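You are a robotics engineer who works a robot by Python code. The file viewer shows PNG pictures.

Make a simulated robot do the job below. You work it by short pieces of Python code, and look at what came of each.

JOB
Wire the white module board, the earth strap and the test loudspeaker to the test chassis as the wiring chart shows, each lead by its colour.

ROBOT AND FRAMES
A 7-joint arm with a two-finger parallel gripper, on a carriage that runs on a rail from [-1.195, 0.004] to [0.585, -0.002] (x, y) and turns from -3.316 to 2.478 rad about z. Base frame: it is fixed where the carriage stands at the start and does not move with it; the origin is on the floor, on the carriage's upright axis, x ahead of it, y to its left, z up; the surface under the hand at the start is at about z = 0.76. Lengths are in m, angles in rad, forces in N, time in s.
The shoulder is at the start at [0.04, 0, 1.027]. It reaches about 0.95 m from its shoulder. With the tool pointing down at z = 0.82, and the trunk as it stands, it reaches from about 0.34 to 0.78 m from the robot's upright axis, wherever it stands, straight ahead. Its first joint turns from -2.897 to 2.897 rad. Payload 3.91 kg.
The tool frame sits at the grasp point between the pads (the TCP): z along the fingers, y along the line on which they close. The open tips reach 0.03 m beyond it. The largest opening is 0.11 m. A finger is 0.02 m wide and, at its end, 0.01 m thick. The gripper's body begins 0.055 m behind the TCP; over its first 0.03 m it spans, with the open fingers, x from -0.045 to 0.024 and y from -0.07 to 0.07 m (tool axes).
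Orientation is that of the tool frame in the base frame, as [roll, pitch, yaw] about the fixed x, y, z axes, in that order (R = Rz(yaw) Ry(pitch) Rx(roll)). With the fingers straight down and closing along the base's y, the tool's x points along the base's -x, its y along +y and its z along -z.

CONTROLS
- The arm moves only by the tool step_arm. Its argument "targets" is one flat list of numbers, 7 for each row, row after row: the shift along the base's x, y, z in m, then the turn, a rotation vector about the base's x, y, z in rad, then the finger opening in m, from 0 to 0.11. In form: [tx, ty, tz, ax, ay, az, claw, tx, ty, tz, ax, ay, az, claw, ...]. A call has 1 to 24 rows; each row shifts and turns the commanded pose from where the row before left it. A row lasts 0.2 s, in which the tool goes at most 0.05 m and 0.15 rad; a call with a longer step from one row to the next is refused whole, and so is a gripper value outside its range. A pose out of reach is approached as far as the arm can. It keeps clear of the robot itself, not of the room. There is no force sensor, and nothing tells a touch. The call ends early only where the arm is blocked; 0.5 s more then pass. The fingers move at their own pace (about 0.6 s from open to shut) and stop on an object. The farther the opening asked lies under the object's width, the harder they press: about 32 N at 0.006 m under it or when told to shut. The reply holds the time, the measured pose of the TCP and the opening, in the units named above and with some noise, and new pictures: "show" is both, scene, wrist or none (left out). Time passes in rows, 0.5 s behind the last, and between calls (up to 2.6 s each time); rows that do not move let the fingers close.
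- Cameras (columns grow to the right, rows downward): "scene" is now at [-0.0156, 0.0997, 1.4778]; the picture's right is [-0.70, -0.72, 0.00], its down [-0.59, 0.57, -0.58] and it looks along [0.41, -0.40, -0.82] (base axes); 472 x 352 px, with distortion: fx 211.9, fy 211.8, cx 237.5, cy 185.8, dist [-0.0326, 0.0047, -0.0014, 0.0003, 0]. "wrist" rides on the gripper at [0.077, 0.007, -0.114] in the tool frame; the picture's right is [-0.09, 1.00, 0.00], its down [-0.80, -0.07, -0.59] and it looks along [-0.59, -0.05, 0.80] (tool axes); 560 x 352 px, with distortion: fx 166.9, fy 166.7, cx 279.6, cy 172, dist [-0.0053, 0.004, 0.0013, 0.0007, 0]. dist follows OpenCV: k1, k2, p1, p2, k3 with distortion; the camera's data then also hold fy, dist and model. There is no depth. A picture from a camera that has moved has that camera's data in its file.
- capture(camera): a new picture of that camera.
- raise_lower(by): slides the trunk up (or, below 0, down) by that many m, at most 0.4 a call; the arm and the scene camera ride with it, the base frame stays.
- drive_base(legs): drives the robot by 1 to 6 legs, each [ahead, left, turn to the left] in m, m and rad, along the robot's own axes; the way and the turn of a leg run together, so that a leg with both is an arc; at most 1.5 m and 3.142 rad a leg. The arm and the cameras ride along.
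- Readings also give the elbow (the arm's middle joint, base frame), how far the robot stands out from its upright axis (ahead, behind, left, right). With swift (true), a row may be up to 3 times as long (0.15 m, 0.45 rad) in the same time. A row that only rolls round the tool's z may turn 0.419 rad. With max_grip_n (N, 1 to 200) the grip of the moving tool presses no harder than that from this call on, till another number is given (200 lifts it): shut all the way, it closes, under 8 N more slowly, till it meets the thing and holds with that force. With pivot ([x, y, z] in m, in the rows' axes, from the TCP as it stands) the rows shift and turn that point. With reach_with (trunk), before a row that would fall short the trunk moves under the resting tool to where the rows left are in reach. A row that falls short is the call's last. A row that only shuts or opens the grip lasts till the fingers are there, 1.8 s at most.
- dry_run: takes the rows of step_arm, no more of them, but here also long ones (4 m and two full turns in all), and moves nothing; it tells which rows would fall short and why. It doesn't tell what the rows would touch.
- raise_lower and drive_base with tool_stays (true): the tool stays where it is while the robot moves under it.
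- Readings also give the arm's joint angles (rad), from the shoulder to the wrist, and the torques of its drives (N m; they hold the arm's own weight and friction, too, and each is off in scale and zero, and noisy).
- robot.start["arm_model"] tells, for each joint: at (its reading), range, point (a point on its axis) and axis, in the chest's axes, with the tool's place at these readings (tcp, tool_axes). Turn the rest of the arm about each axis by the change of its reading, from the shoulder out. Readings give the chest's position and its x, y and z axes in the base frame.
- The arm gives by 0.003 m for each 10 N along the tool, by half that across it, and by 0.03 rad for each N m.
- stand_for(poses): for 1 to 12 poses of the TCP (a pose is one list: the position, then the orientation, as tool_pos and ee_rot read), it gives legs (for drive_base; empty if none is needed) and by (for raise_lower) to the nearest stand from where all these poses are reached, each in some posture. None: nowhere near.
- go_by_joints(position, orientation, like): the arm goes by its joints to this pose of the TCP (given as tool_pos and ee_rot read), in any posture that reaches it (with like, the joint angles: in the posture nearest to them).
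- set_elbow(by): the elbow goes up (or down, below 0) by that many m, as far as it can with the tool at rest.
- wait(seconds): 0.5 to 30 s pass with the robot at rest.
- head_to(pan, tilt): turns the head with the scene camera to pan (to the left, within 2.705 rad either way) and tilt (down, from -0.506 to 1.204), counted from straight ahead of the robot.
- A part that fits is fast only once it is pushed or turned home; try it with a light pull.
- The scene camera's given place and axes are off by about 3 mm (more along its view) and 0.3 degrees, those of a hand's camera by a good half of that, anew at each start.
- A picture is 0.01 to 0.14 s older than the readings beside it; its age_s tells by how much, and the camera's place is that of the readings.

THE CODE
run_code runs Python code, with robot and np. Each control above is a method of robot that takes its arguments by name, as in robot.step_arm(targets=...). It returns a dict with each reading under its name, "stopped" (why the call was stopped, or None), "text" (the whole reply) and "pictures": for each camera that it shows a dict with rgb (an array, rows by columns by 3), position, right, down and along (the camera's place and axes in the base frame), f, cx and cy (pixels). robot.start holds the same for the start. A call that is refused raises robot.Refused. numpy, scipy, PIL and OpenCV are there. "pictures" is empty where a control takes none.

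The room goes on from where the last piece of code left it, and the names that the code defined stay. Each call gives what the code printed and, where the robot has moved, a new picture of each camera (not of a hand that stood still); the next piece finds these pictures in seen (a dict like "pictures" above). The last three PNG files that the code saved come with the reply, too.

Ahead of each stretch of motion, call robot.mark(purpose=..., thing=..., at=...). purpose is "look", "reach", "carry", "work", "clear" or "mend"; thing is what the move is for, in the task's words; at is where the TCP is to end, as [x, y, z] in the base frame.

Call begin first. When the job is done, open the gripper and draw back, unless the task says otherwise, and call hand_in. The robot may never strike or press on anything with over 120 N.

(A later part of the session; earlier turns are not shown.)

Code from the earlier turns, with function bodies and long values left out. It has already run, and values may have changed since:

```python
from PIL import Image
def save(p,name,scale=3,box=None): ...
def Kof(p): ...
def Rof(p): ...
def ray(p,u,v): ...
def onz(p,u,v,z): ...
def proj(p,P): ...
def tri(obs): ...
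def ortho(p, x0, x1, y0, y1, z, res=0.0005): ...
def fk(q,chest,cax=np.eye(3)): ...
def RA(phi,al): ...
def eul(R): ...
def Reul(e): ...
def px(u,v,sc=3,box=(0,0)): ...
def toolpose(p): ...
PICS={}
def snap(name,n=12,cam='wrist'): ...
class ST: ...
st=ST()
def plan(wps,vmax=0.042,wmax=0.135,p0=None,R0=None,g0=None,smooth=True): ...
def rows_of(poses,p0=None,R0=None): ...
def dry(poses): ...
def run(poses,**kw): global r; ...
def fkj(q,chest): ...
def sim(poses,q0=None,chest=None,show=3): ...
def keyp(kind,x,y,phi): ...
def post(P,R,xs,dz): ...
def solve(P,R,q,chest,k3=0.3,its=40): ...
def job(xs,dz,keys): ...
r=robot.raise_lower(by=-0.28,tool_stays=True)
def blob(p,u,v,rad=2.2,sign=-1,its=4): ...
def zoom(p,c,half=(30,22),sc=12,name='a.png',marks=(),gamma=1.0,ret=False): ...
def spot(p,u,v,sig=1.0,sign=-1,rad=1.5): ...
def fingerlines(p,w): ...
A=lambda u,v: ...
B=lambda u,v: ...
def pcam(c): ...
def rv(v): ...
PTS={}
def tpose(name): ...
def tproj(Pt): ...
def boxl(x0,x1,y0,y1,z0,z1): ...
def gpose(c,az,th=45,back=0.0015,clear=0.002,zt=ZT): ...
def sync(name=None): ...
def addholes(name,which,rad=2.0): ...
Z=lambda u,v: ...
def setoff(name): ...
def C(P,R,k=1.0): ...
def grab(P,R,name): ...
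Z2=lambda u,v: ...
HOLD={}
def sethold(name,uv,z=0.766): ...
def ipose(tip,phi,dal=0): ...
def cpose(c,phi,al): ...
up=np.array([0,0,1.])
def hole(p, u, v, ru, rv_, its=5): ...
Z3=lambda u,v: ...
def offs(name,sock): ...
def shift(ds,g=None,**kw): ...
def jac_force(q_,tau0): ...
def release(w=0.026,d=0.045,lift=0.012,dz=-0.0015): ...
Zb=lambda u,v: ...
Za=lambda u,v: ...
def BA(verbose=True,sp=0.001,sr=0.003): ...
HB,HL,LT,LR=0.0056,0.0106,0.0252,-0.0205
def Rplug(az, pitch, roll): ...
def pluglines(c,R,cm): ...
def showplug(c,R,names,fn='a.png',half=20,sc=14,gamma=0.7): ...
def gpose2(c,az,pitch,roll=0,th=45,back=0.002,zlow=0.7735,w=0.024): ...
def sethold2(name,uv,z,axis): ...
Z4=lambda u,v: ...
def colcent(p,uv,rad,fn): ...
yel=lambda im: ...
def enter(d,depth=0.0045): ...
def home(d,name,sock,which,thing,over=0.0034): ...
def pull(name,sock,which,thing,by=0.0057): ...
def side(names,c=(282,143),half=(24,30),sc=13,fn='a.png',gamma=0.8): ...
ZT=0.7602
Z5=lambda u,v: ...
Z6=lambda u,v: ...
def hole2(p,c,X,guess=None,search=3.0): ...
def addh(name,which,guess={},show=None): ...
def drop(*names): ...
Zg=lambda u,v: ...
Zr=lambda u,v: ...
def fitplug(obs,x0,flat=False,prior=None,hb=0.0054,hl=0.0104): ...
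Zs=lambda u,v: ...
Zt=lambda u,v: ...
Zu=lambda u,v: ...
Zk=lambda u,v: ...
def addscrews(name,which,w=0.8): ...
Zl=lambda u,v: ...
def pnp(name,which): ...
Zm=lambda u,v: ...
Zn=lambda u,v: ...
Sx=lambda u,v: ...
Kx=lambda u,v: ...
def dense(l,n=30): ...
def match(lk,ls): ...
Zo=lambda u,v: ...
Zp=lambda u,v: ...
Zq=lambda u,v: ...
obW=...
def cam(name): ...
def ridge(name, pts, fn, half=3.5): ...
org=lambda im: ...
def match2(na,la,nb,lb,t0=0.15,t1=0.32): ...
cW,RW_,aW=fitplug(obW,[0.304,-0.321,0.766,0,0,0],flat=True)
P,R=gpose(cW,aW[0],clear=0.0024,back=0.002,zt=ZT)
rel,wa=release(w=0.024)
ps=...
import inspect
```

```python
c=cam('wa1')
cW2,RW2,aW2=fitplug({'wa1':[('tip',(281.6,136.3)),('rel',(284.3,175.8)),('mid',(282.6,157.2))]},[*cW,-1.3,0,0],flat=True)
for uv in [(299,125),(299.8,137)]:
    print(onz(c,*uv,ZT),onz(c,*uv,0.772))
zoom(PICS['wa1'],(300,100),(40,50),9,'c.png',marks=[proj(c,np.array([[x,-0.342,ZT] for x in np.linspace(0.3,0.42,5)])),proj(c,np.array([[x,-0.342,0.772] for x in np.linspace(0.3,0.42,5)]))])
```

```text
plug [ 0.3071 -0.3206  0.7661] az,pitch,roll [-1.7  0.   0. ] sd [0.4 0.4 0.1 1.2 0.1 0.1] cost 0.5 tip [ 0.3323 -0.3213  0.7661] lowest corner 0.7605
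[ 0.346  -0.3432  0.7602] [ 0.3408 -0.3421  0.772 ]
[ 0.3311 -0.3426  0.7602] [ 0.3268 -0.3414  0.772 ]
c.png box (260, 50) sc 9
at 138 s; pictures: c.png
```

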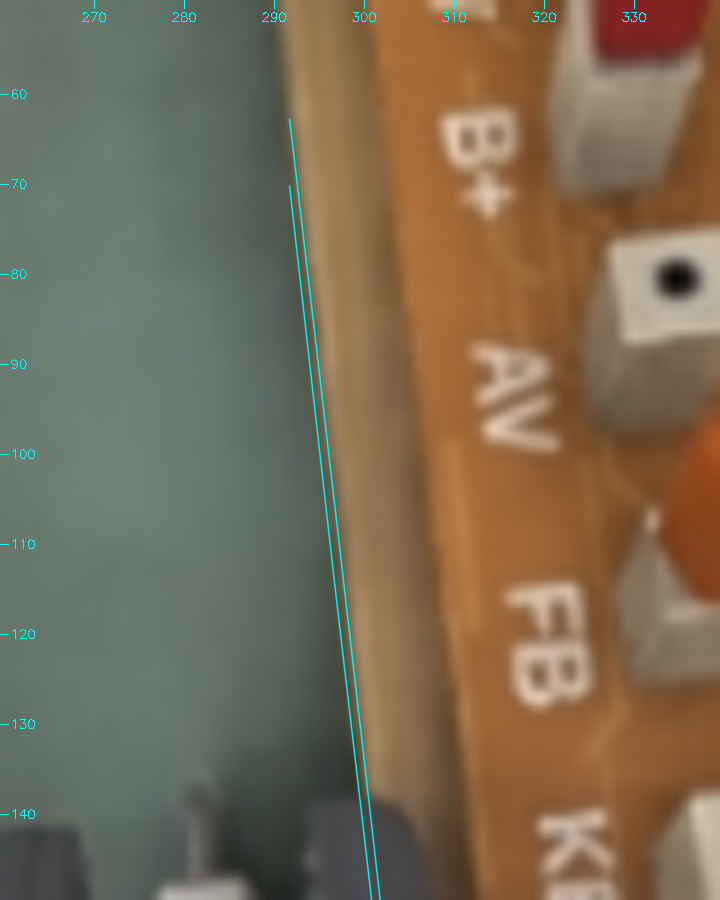

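```python
P,R=gpose(cW2,aW2[0],clear=0.0024,back=0.002,zt=ZT)
robot.mark(purpose="reach",thing="white lead, chassis-end plug",at=list(map(float,P)))
Pc,Rc=C(P,R)
ps=plan([(Pc,Rc,0.018)],vmax=0.009)
ps=[(p_,R_,0.018) for p_,R_,g_ in ps]+[(Pc,Rc,0.018),(Pc,Rc,0.0)]
run(ps); snap('wa2'); side(['wa1','wa2'],gamma=0.6)
```

```text
t 140.0 cmd [ 0.2912 -0.3207  0.7917] cam-tool [ 0.2908 -0.3201  0.7915] read [0.2901, -0.3205, 0.7896] roterr [ 0.0044 -0.0084 -0.007 ] w 0.011
 q [2.18, 0.131, -0.11, 1.96, 0.59, 1.621, 0.726] tau [-0.45, -11.49, 0.01, -9.03, 0.48, 0.71, 0.02] elbow [0.3683, -0.0709, 1.0813] chest [0.379, 0.0006, 0.7098]
at 140 s; pictures: scene, wrist, a.png
```

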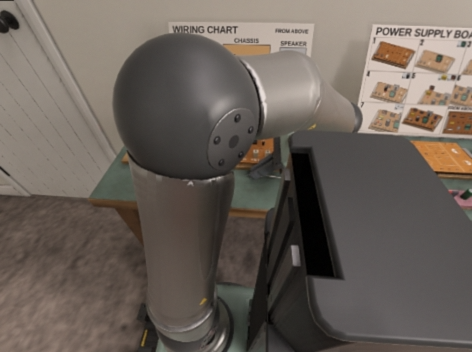

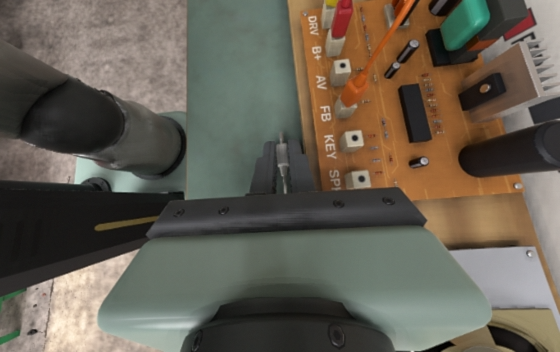

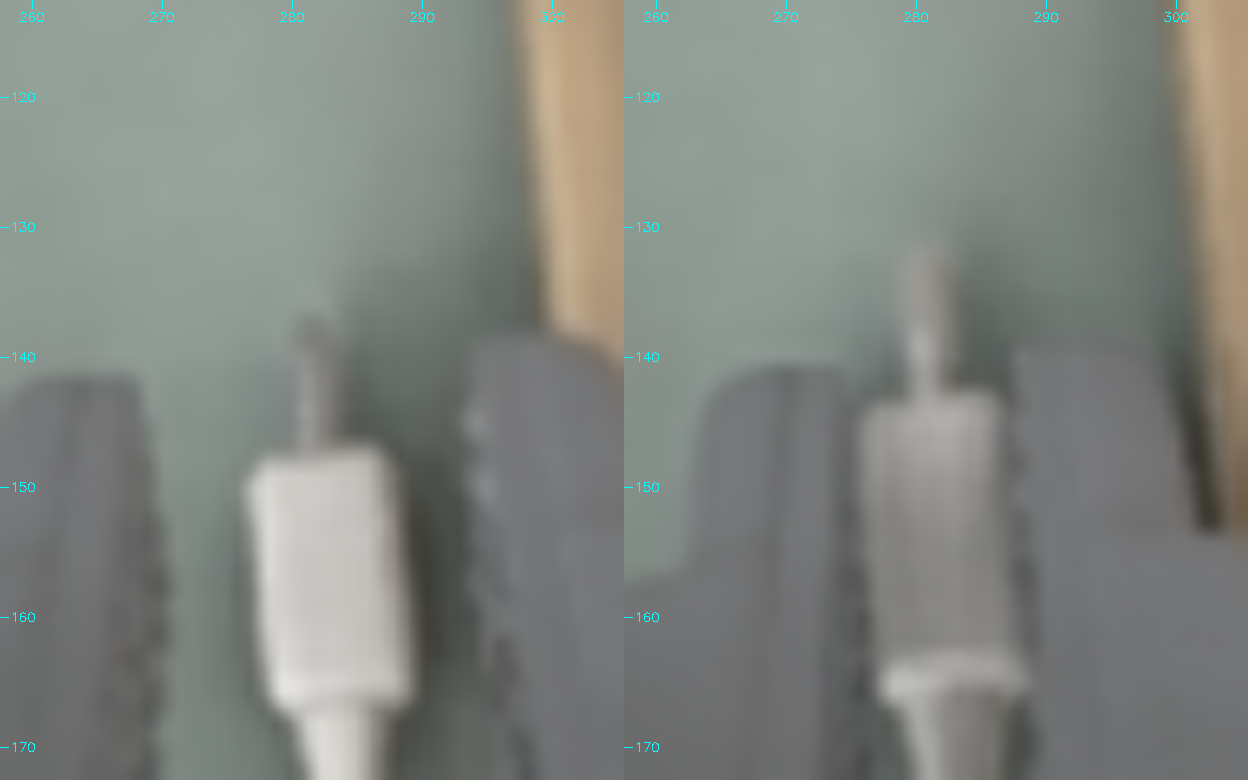

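```python
addh('wa2',['cSPK','cKEY','cAV']); addscrews('wa2',['screw2']); BA(False); setoff('wa2')
sethold('wa2',(280.6,131.0),0.7661)
S=PTS['cSPK']; print(S)
t0,R0=tpose('wa2'); c0=t0+R0@(HOLD['tip']-0.025*HOLD['ax']); print(c0)
g=0.0
W=[(*C(*cpose(c0+[-0.001,0.004,0.024],2,38)),g,0.02),
   (*C(*cpose([0.297,-0.297,0.818],22,-2)),g),
   (*C(*cpose([0.286,-0.292,0.833],55,-34)),g),
   (*C(*cpose([0.277,-0.335,0.840],84,-44)),g,0.03),
   (*C(*ipose(S+0.007*up,90)),g,0.022)]
ps=plan(W); print(len(ps)); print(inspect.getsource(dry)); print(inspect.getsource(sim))
dry(ps)
for p_,R_,g_ in ps: print(np.round(p_+R_@HOLD['tip'],3), np.round(p_+R_@np.array([0.077,0.007,-0.114]),3))
```

```text
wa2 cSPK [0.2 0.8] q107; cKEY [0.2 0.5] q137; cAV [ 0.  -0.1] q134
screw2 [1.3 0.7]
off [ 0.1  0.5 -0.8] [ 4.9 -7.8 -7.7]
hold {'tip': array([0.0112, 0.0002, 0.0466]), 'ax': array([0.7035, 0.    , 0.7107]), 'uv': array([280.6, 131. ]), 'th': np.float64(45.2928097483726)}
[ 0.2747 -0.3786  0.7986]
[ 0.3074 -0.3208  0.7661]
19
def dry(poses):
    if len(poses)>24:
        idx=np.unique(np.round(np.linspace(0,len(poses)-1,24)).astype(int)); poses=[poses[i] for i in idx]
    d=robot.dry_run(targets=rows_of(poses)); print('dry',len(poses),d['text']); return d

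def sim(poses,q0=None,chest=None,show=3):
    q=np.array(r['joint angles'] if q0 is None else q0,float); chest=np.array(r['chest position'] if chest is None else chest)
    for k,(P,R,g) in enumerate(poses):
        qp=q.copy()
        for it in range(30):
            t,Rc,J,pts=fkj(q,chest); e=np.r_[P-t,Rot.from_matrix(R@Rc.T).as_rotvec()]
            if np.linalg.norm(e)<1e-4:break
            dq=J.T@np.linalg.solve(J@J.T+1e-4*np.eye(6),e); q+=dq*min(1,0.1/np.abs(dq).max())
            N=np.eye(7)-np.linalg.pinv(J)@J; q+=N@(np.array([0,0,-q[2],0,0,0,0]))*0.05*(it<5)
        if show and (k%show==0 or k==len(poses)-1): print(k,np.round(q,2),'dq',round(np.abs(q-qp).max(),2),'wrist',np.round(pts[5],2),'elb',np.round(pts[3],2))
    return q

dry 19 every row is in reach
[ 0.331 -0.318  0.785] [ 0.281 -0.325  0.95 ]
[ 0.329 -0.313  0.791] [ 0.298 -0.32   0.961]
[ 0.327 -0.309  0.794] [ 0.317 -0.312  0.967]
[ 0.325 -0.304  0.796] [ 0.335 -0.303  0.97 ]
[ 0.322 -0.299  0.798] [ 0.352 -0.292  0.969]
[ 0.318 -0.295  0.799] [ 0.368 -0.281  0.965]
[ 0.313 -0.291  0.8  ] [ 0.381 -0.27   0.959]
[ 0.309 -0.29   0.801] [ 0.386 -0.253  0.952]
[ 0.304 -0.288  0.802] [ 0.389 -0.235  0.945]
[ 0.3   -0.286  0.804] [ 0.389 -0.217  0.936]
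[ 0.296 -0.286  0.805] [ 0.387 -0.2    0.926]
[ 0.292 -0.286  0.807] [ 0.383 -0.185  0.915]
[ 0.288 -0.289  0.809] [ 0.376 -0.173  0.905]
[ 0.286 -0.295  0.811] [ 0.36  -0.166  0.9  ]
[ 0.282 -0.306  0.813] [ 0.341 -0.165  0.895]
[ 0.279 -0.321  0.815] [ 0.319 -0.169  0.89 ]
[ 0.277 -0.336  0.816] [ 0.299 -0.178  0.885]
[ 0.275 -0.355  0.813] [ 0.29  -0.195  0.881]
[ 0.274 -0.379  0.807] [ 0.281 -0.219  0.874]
at 140 s; pictures: scene, wrist
```

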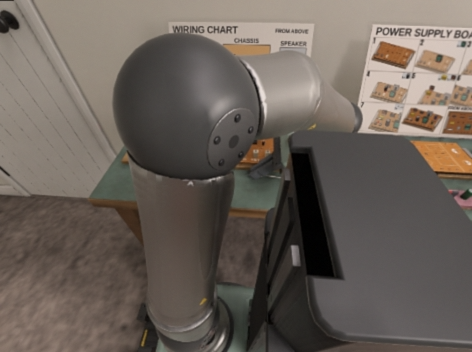

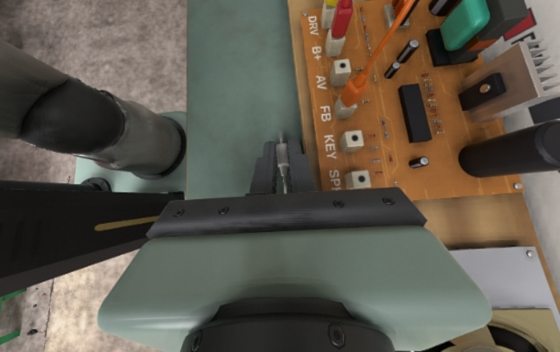

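```python
robot.mark(purpose="carry",thing="white lead's plug to chassis SPK",at=list(map(float,ps[-1][0])))
run(ps); snap('wa3'); tau0=r['joint torques']
addh('wa3',['cSPK','cKEY','cAV','sSPK'],show='b.png'); addscrews('wa3',['screw2']); BA(False); setoff('wa3'); d=offs('wa3','cSPK')
side(['wa2','wa3'],c=(282,138),gamma=0.6)
zoom(PICS['wa3'],(280,176),(280,176),3,'c.png')
```

```text
t 146.3 cmd [ 0.2744 -0.3543  0.8475] cam-tool [ 0.274  -0.3541  0.8456] read [0.2739, -0.3545, 0.8472] roterr [ 0.0042 -0.0055 -0.0035] w 0.0109
 q [0.168, 0.579, -2.388, 2.269, 1.199, 1.127, -1.461] tau [-1.04, -4.21, -5.1, -10.04, 0.67, -0.12, 0.07] elbow [0.5947, -0.058, 1.0428] chest [0.379, 0.0006, 0.7098]
wa3 cSPK [ 0.6 -0.4] q49; cKEY [ 0.4 -0.4] q71; cAV [ 0.2 -0.4] q68; sSPK [ 0.4 -0.6] q79
screw2 [ 0.1 -0.3]
off [-0.6  0.8 -1.4] [ 4.4 -5.4 -4.3]
tip-socket mm [-0.85  0.32  6.41] along view -0.32 lateral -0.86 axis [-0.0023 -0.0005 -1.    ]
c.png box (0, 0) sc 3
at 147 s; pictures: scene, wrist, b.png, a.png, c.png
```

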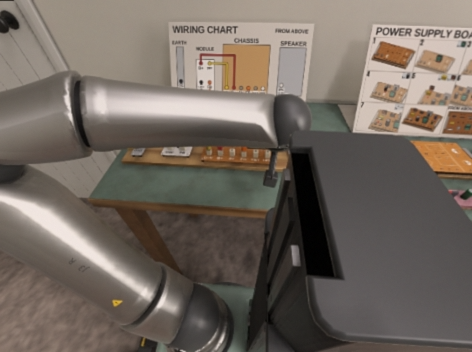

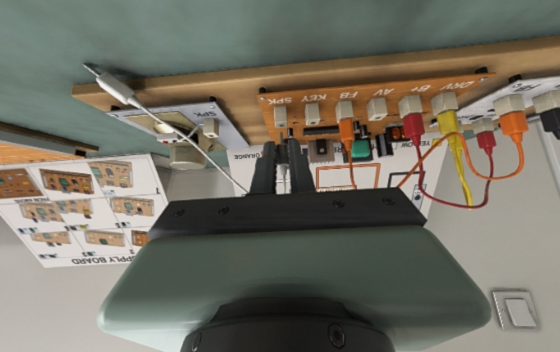

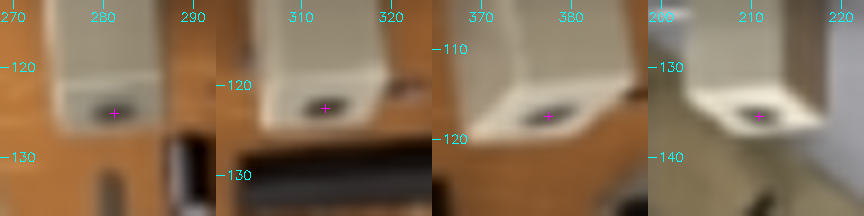

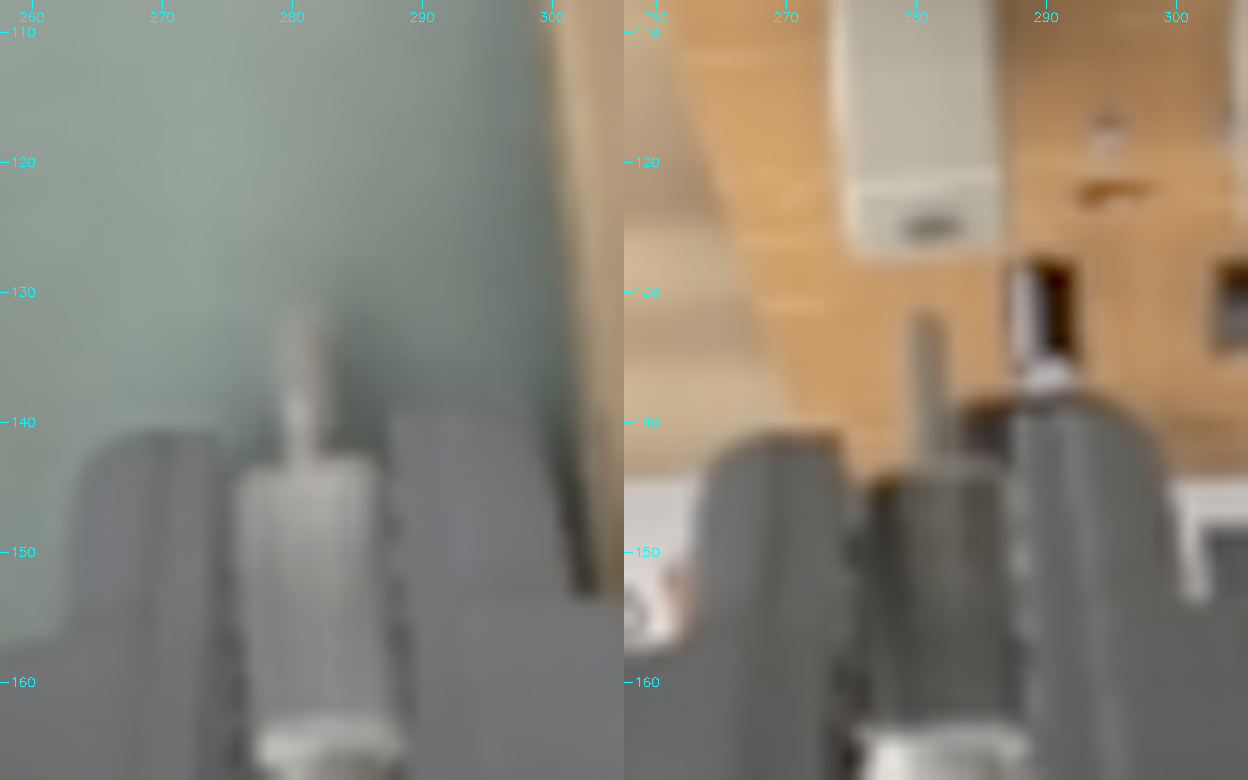

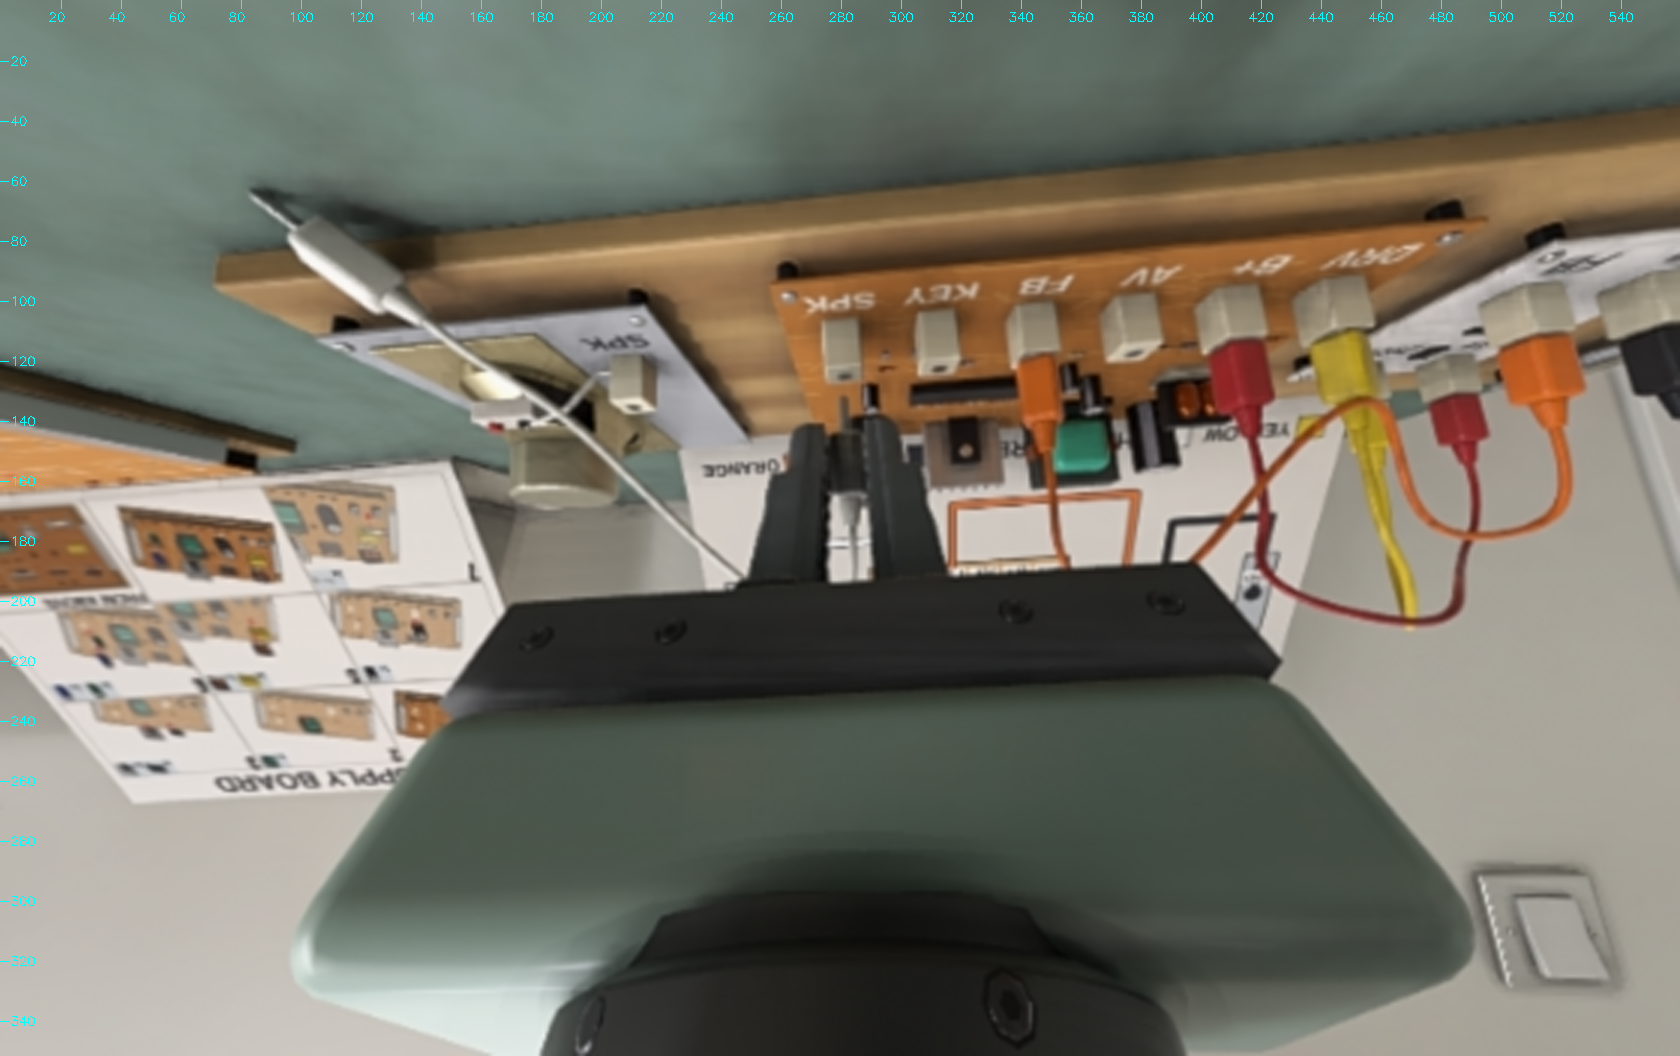

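```python
d=d+np.array([0.00015,0,0])
robot.mark(purpose="work",thing="white plug into chassis SPK",at=list(map(float,st.p+[-d[0],-d[1],-d[2]-0.0145])))
enter(d,0.005); snap('wa4'); W_=['cKEY','cAV','sSPK','screw2','screw','ss1','ss2']
pnp('wa4',['cKEY','cAV','sSPK','screw2','screw']); d=offs('wa4','cSPK'); print(jac_force(r,tau0)); setoff('wa4')
side(['wa3','wa4'],c=(282,134),gamma=0.6)
```

```text
t 148.6 cmd [ 0.2751 -0.3546  0.8361] cam-tool [ 0.2737 -0.3542  0.8349] read [0.2734, -0.3551, 0.8363] roterr [ 0.0049 -0.0051 -0.0049] w 0.0109
 q [0.164, 0.576, -2.372, 2.295, 1.216, 1.101, -1.484] tau [-0.65, -4.67, -3.37, -9.78, 0.57, 0.01, 0.06] elbow [0.5952, -0.0582, 1.0429] chest [0.379, 0.0008, 0.7099]
wa4 cKEY [-0.9  0.2] q44; cAV [-0.8  0.2] q43; sSPK [-0.3  0.1] q61
screw2 [-1.3  0.5]
screw [-1.8  0.9]
tip-socket mm [-0.24 -0.01 -4.65] along view 0.01 lateral -0.23 axis [-0.0028  0.0004 -1.    ]
[1.8731 5.5265 4.5235]
off [-0.8  0.7 -1.1] [ 5.3 -4.9 -4.9]
at 149 s; pictures: scene, wrist, a.png
```

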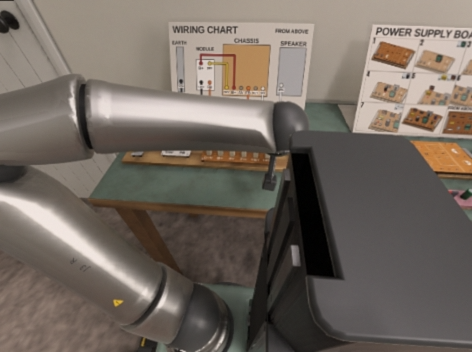

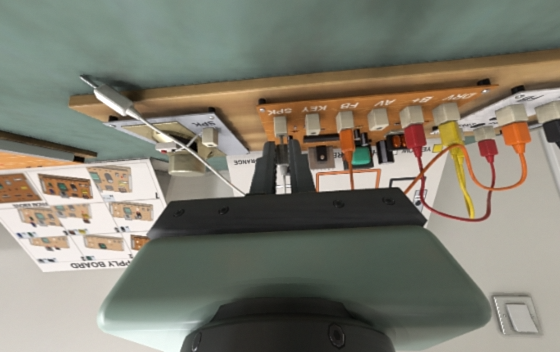

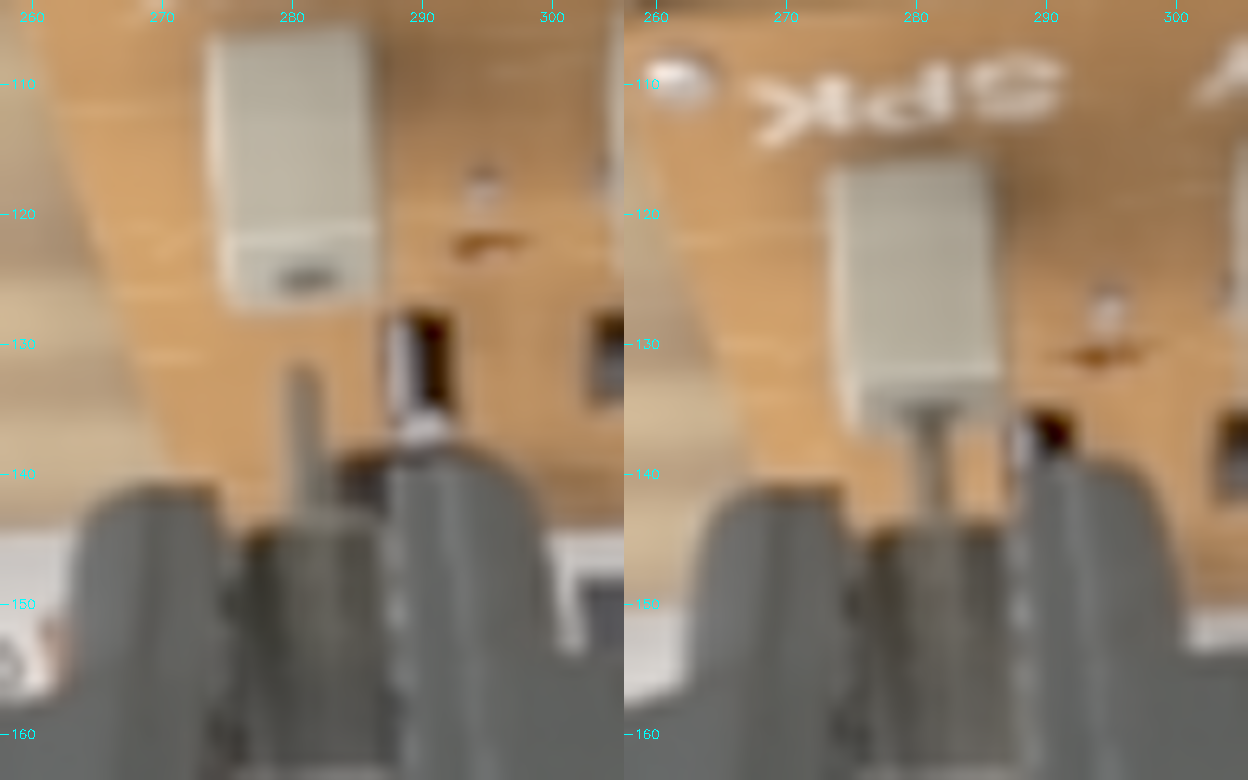

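```python
W_=['cKEY','cAV','sSPK','screw2','screw']
d,F=home(d,'wa5','cSPK',W_,'',over=0.0035)
side(['wa4','wa5'],c=(282,138),gamma=0.6)
```

```text
t 149.6 cmd [ 0.2751 -0.3546  0.8227] cam-tool [ 0.275  -0.3536  0.8252] read [0.2744, -0.3546, 0.8264] roterr [-0.0053 -0.0039 -0.0061] w 0.0109
 q [0.161, 0.569, -2.361, 2.325, 1.243, 1.075, -1.515] tau [-0.45, -5.27, -0.84, -5.89, -0.26, -0.05, -0.01] elbow [0.5928, -0.0581, 1.0432] chest [0.3791, 0.0009, 0.7099]
wa5 cKEY [0.6 0.1] q18; cAV [0.7 0.4] q25; sSPK [ 0.7 -0.1] q36
screw2 [0.3 0.5]
screw [0.8 0.9]
tip-socket mm [ -0.27  -0.04 -14.33] along view 0.04 lateral -0.19 axis [-0.0058 -0.0103 -0.9999]
F [ 2.6999  8.0249 15.736 ]
off [-0.6  1.1  2.4] [-5.4 -2.  -6.2]
at 150 s; pictures: scene, wrist, a.png
```

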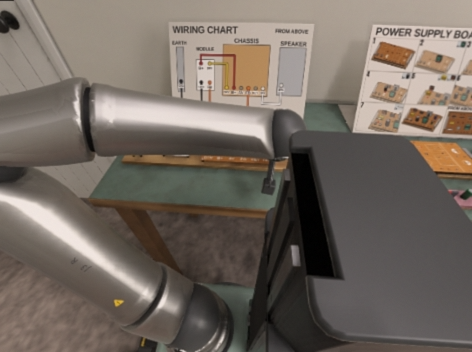

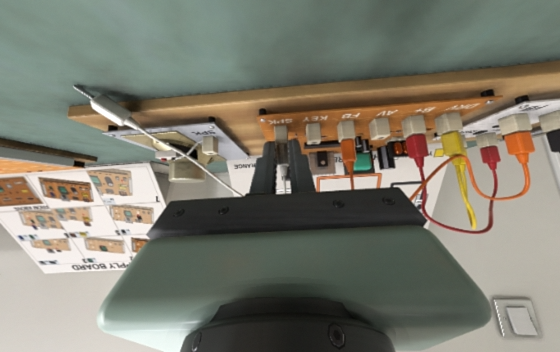

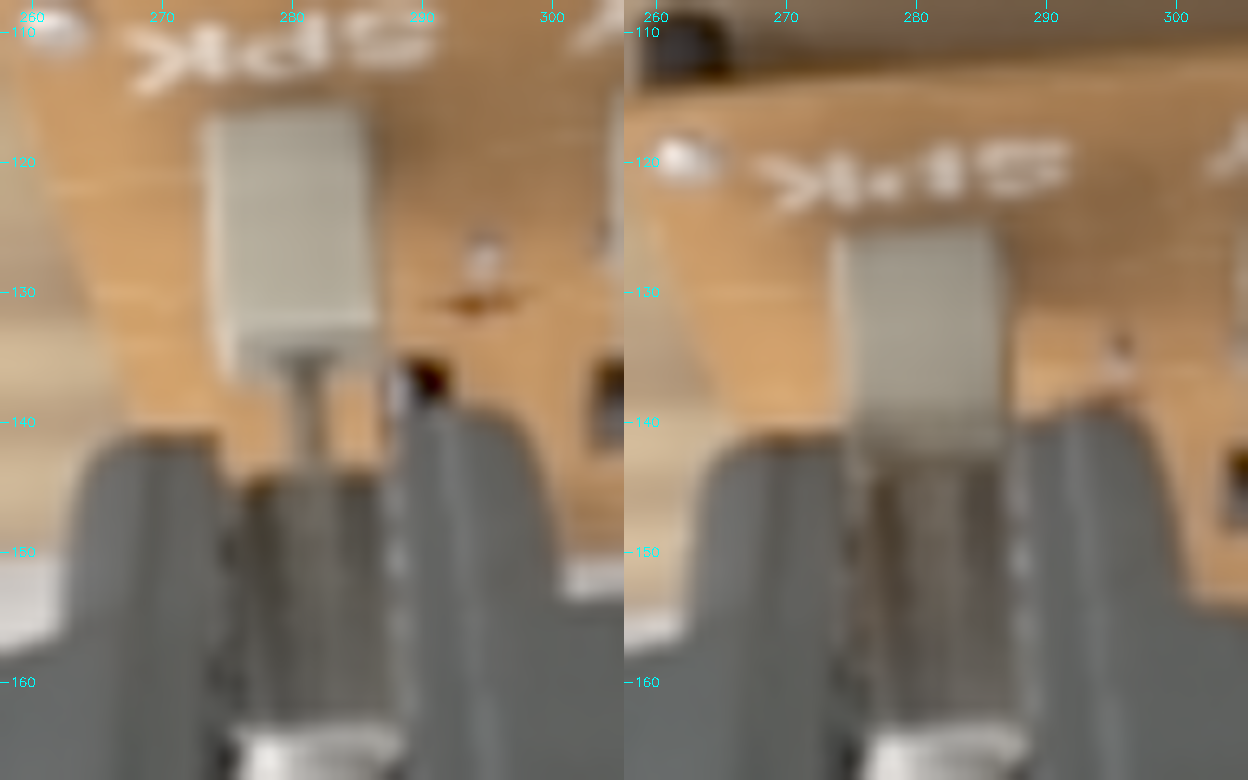

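```python
d,F=pull('wa6','cSPK',W_,'white plug in chassis SPK',by=0.0062)
side(['wa5','wa6'],c=(282,138),gamma=0.6)
Image.fromarray(np.hstack([zoom(PICS[a],c_,(40,32),8,gamma=0.7,ret=True) for a,c_ in [('wa3',(110,85)),('wa6',(105,105))]])).save('c.png')
zoom(PICS['wa6'],(105,103),(40,30),14,'b.png',gamma=0.7)
```

```text
t 150.2 cmd [ 0.2751 -0.3546  0.8289] cam-tool [ 0.2751 -0.3548  0.825 ] read [0.2743, -0.3549, 0.8267] roterr [ 0.0062 -0.0074 -0.0061] w 0.0109
 q [0.164, 0.567, -2.36, 2.316, 1.229, 1.08, -1.503] tau [-0.94, -3.69, -3.78, -11.9, 1.01, 0.3, 0.04] elbow [0.5944, -0.0557, 1.044] chest [0.3789, 0.0007, 0.7096]
wa6 cKEY [ 0.6 -0.1] q20; cAV [0.1 0.2] q30; sSPK [ 0.8 -0.5] q35
screw2 [0.7 0.2]
screw [-0.8  1.3]
tip-socket mm [ -0.08  -0.18 -14.35] along view 0.18 lateral -0.04 axis [-0.0027  0.0012 -1.    ]
F [ 0.3026  5.5581 -0.6654]
off [-0.5  0.5 -3.6] [ 6.1 -5.1 -4.5]
b.png box (65, 73) sc 14
at 150 s; pictures: scene, wrist, a.png, c.png, b.png
```

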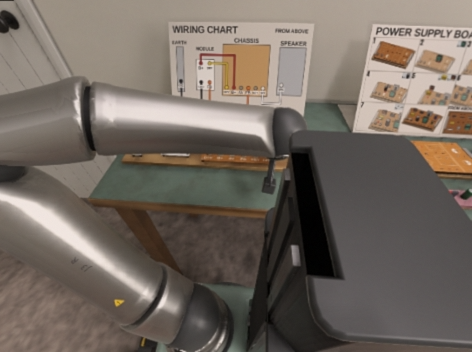

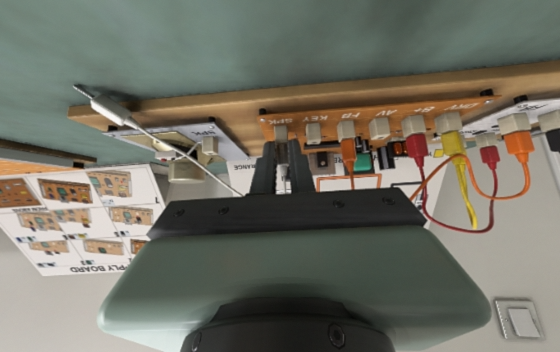

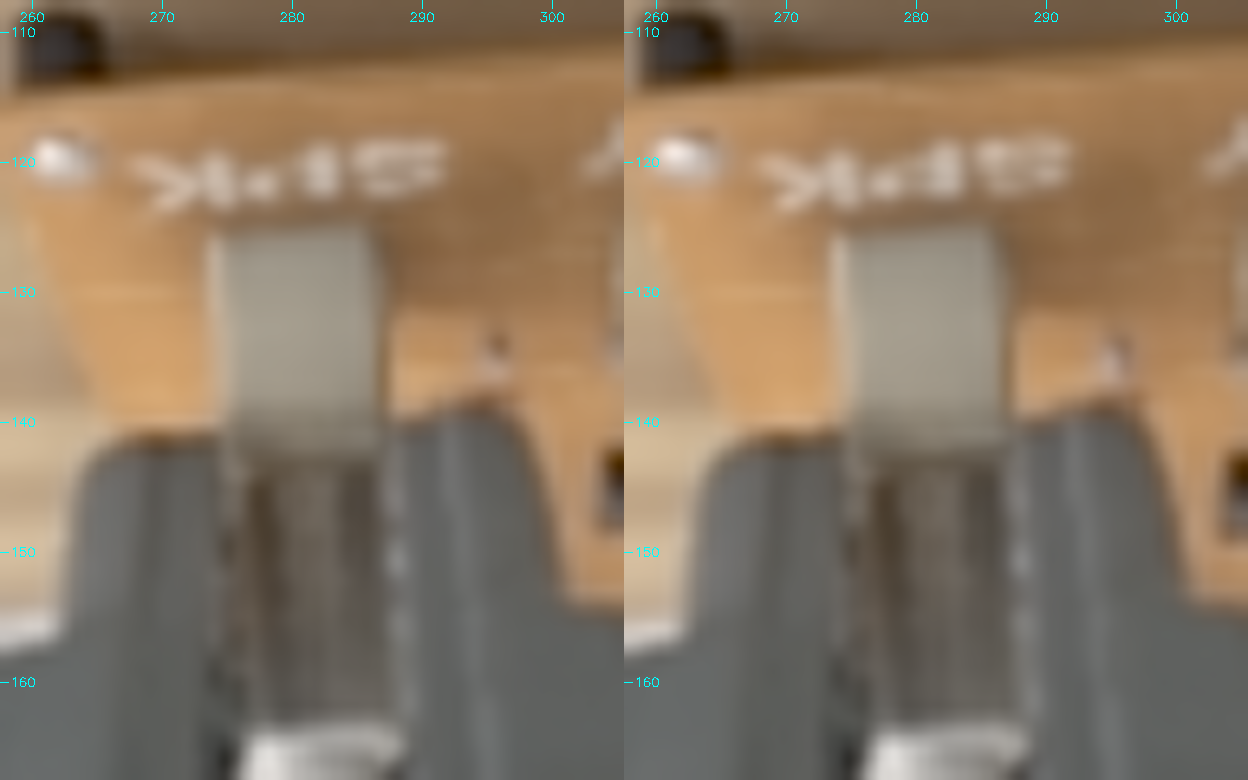

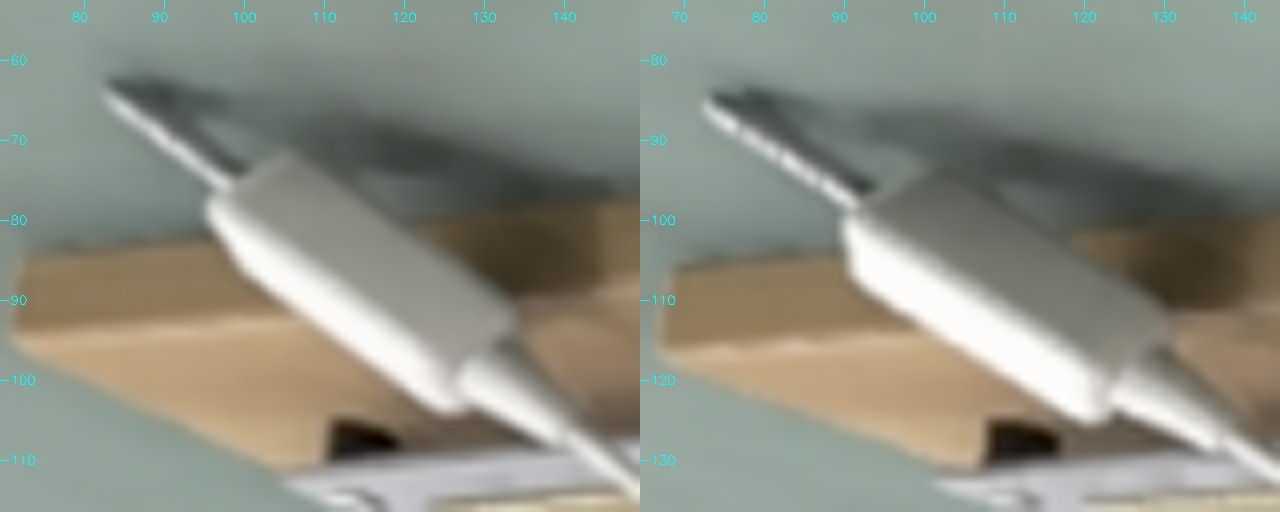

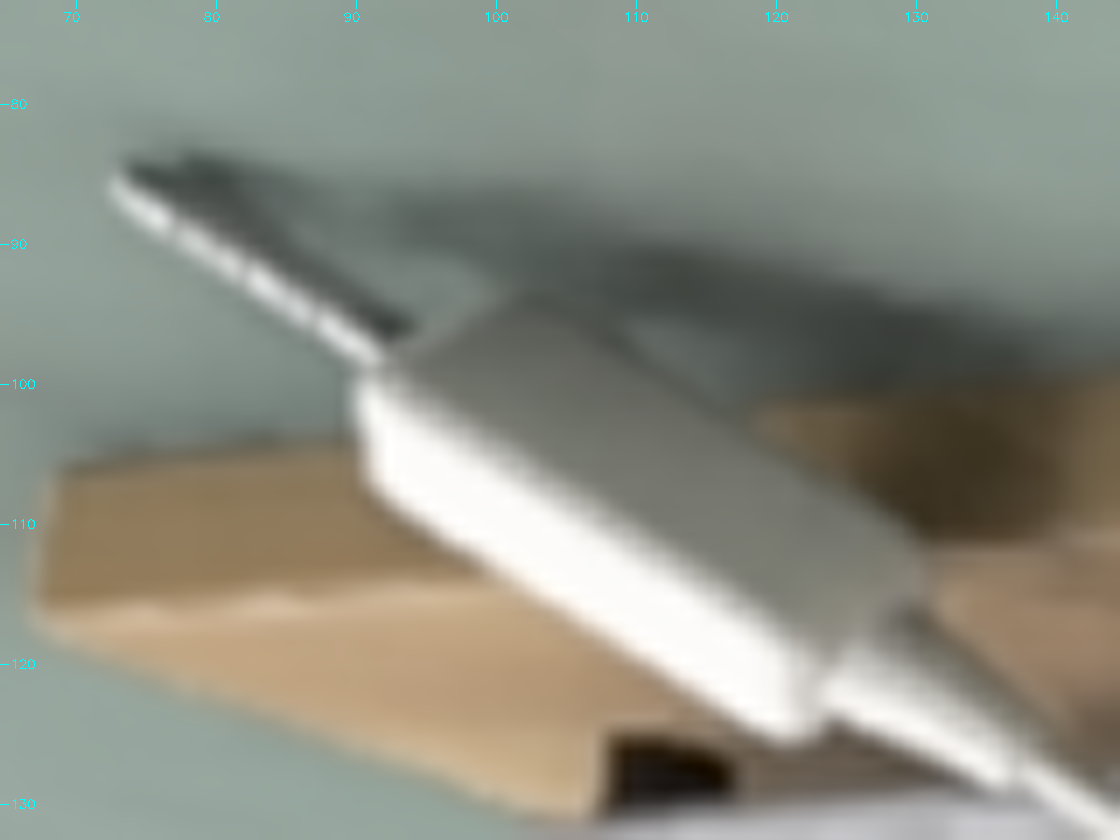

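```python
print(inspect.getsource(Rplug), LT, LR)
obs={'wa6':[('tip',(73.7,84.6)),('rel',(138,126.7)),('frt',(91.6,99.8)),('flt',(92,107.2)),('brt',(121.5,119.3)),('blt',(121.3,125.0)),('fru',(102,93.9)),('bru',(130.2,112.7))]}
pr=lambda c,R:[((c+R[:,0]*LT)[2]-0.7612)/0.0005]
cV,RV,aV=fitplug(obs,[0.135,-0.32,0.771,155,22,0],prior=pr)
showplug(cV,RV,['wa6'],half=40,sc=12)
```

```text
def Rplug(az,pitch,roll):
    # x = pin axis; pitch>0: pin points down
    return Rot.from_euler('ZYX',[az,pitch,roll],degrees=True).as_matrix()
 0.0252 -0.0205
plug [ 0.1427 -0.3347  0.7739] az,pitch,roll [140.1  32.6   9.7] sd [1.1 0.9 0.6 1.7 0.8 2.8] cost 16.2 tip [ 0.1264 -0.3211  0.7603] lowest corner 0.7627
at 150 s; pictures: a.png
```

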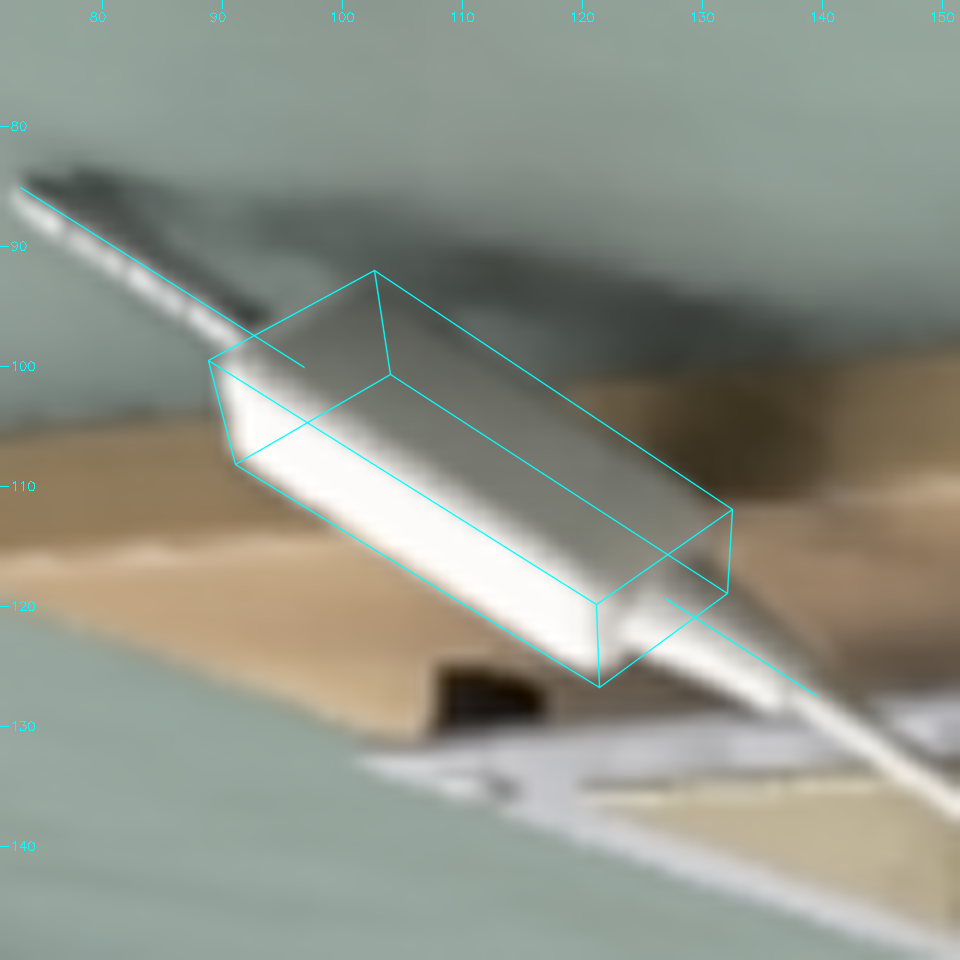

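```python
print({k:np.round(v,4) for k,v in PTS.items() if k in('bc2','ss1','ss2','sSPK','screw2')})
P,R=gpose2(cV,140,32,5,th=45,back=0.002,zlow=0.7738,w=0.02)
print(P, R.T@(cV-P))
rel,wa=release(w=0.024)
Ppre=P-0.04*R[:,2]
W=[wa,(np.array([0.215,-0.305,0.880]),RA(115,-16),0.024),(Ppre,R,0.022,0.03)]
ps=rel+plan(W,p0=rel[-1][0],g0=0.024); print(len(ps)); dry(ps); sim(ps)
for p_,R_,g_ in ps: print(np.round(p_+R_@np.array([0,0,0.03]),3), np.round(p_+R_@np.array([0.077,0.007,-0.114]),3))
```

```text
{'sSPK': array([ 0.1959, -0.3905,  0.7987]), 'bc2': array([ 0.091 , -0.3427,  0.7708]), 'ss1': array([ 0.1095, -0.3625,  0.781 ]), 'ss2': array([ 0.2093, -0.3624,  0.7821]), 'screw2': array([ 0.2591, -0.3577,  0.7807])}
[ 0.1514 -0.3394  0.8065] [0.002 0.    0.034]
14
dry 14 every row is in reach
0 [ 0.23  0.61 -2.33  2.32  1.27  1.13 -1.53] dq 0.06 wrist [ 0.28 -0.21  0.97] elb [ 0.6  -0.07  1.04]
3 [ 0.28  0.69 -2.46  2.27  1.21  1.33 -1.5 ] dq 0.09 wrist [ 0.28 -0.18  1.01] elb [ 0.62 -0.08  1.02]
6 [ 0.5   0.61 -2.31  2.05  0.94  1.53 -1.62] dq 0.09 wrist [ 0.23 -0.21  1.06] elb [ 0.58 -0.12  1.04]
9 [ 0.71  0.51 -2.04  1.83  0.65  1.57 -1.74] dq 0.09 wrist [ 0.19 -0.27  1.08] elb [ 0.53 -0.14  1.05]
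12 [ 0.82  0.48 -1.76  1.74  0.37  1.4  -1.79] dq 0.12 wrist [ 0.2  -0.34  1.06] elb [ 0.51 -0.15  1.05]
13 [ 0.87  0.44 -1.61  1.72  0.24  1.33 -1.76] dq 0.15 wrist [ 0.2  -0.36  1.04] elb [ 0.49 -0.15  1.05]
[ 0.275 -0.376  0.806] [ 0.281 -0.22   0.854]
[ 0.275 -0.376  0.806] [ 0.281 -0.22   0.854]
[ 0.275 -0.358  0.832] [ 0.281 -0.202  0.879]
[ 0.275 -0.346  0.849] [ 0.281 -0.189  0.896]
[ 0.273 -0.338  0.851] [ 0.27  -0.185  0.91 ]
[ 0.265 -0.33   0.852] [ 0.251 -0.185  0.926]
[ 0.251 -0.323  0.852] [ 0.227 -0.188  0.941]
[ 0.236 -0.318  0.852] [ 0.203 -0.194  0.954]
[ 0.221 -0.313  0.851] [ 0.181 -0.204  0.966]
[ 0.208 -0.312  0.849] [ 0.168 -0.215  0.975]
[ 0.195 -0.314  0.844] [ 0.157 -0.231  0.98 ]
[ 0.181 -0.321  0.836] [ 0.148 -0.251  0.98 ]
[ 0.167 -0.329  0.827] [ 0.141 -0.273  0.978]
[ 0.154 -0.34   0.816] [ 0.135 -0.298  0.973]
at 150 s; pictures: scene, wrist
```

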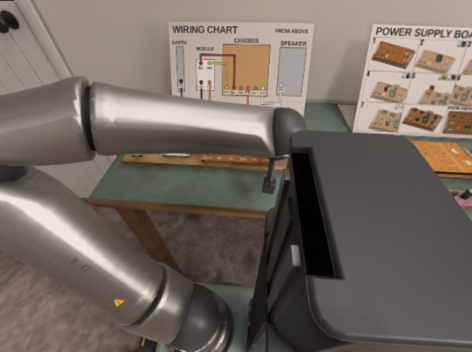

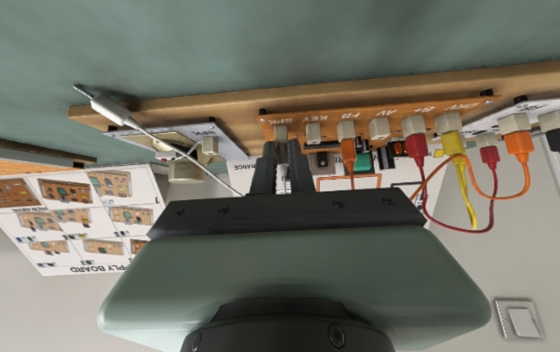

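```python
robot.mark(purpose="clear",thing="white plug in chassis SPK",at=list(map(float,wa[0]))); run(ps[:7]); snap('wb0')
robot.mark(purpose="reach",thing="white lead, speaker-end plug",at=list(map(float,P))); run(ps[7:]); snap('wb1')
zoom(PICS['wb0'],(280,176),(280,176),3,'b.png'); zoom(PICS['wb1'],(280,176),(280,176),3,'c.png')
showplug(cV,RV,['wb0','wb1'],half=34,sc=11)
```

```text
t 152.2 cmd [ 0.2482 -0.309   0.8783] cam-tool [ 0.2474 -0.3092  0.8772] read [0.247, -0.3093, 0.8772] roterr [ 0.0063 -0.0041 -0.0064] w 0.0238
 q [0.293, 0.494, -2.379, 2.047, 0.833, 1.401, -1.518] tau [-0.34, -3.69, -3.85, -10.31, 0.44, 0.09, 0.06] elbow [0.5606, -0.0709, 1.0571] chest [0.379, 0.0006, 0.7102]
t 154.0 cmd [ 0.1599 -0.3433  0.8454] cam-tool [ 0.1585 -0.3428  0.8453] read [0.1584, -0.3435, 0.8459] roterr [ 0.0033  0.002  -0.01  ] w 0.023
 q [0.897, 0.278, -1.436, 1.721, 0.047, 1.312, -1.573] tau [-0.88, -6.95, -3.5, -9.91, 0.0, -0.1, 0.07] elbow [0.4562, -0.1102, 1.075] chest [0.379, 0.0007, 0.7103]
b.png box (0, 0) sc 3
c.png box (0, 0) sc 3
at 154 s; pictures: scene, wrist, b.png, c.png, a.png
```

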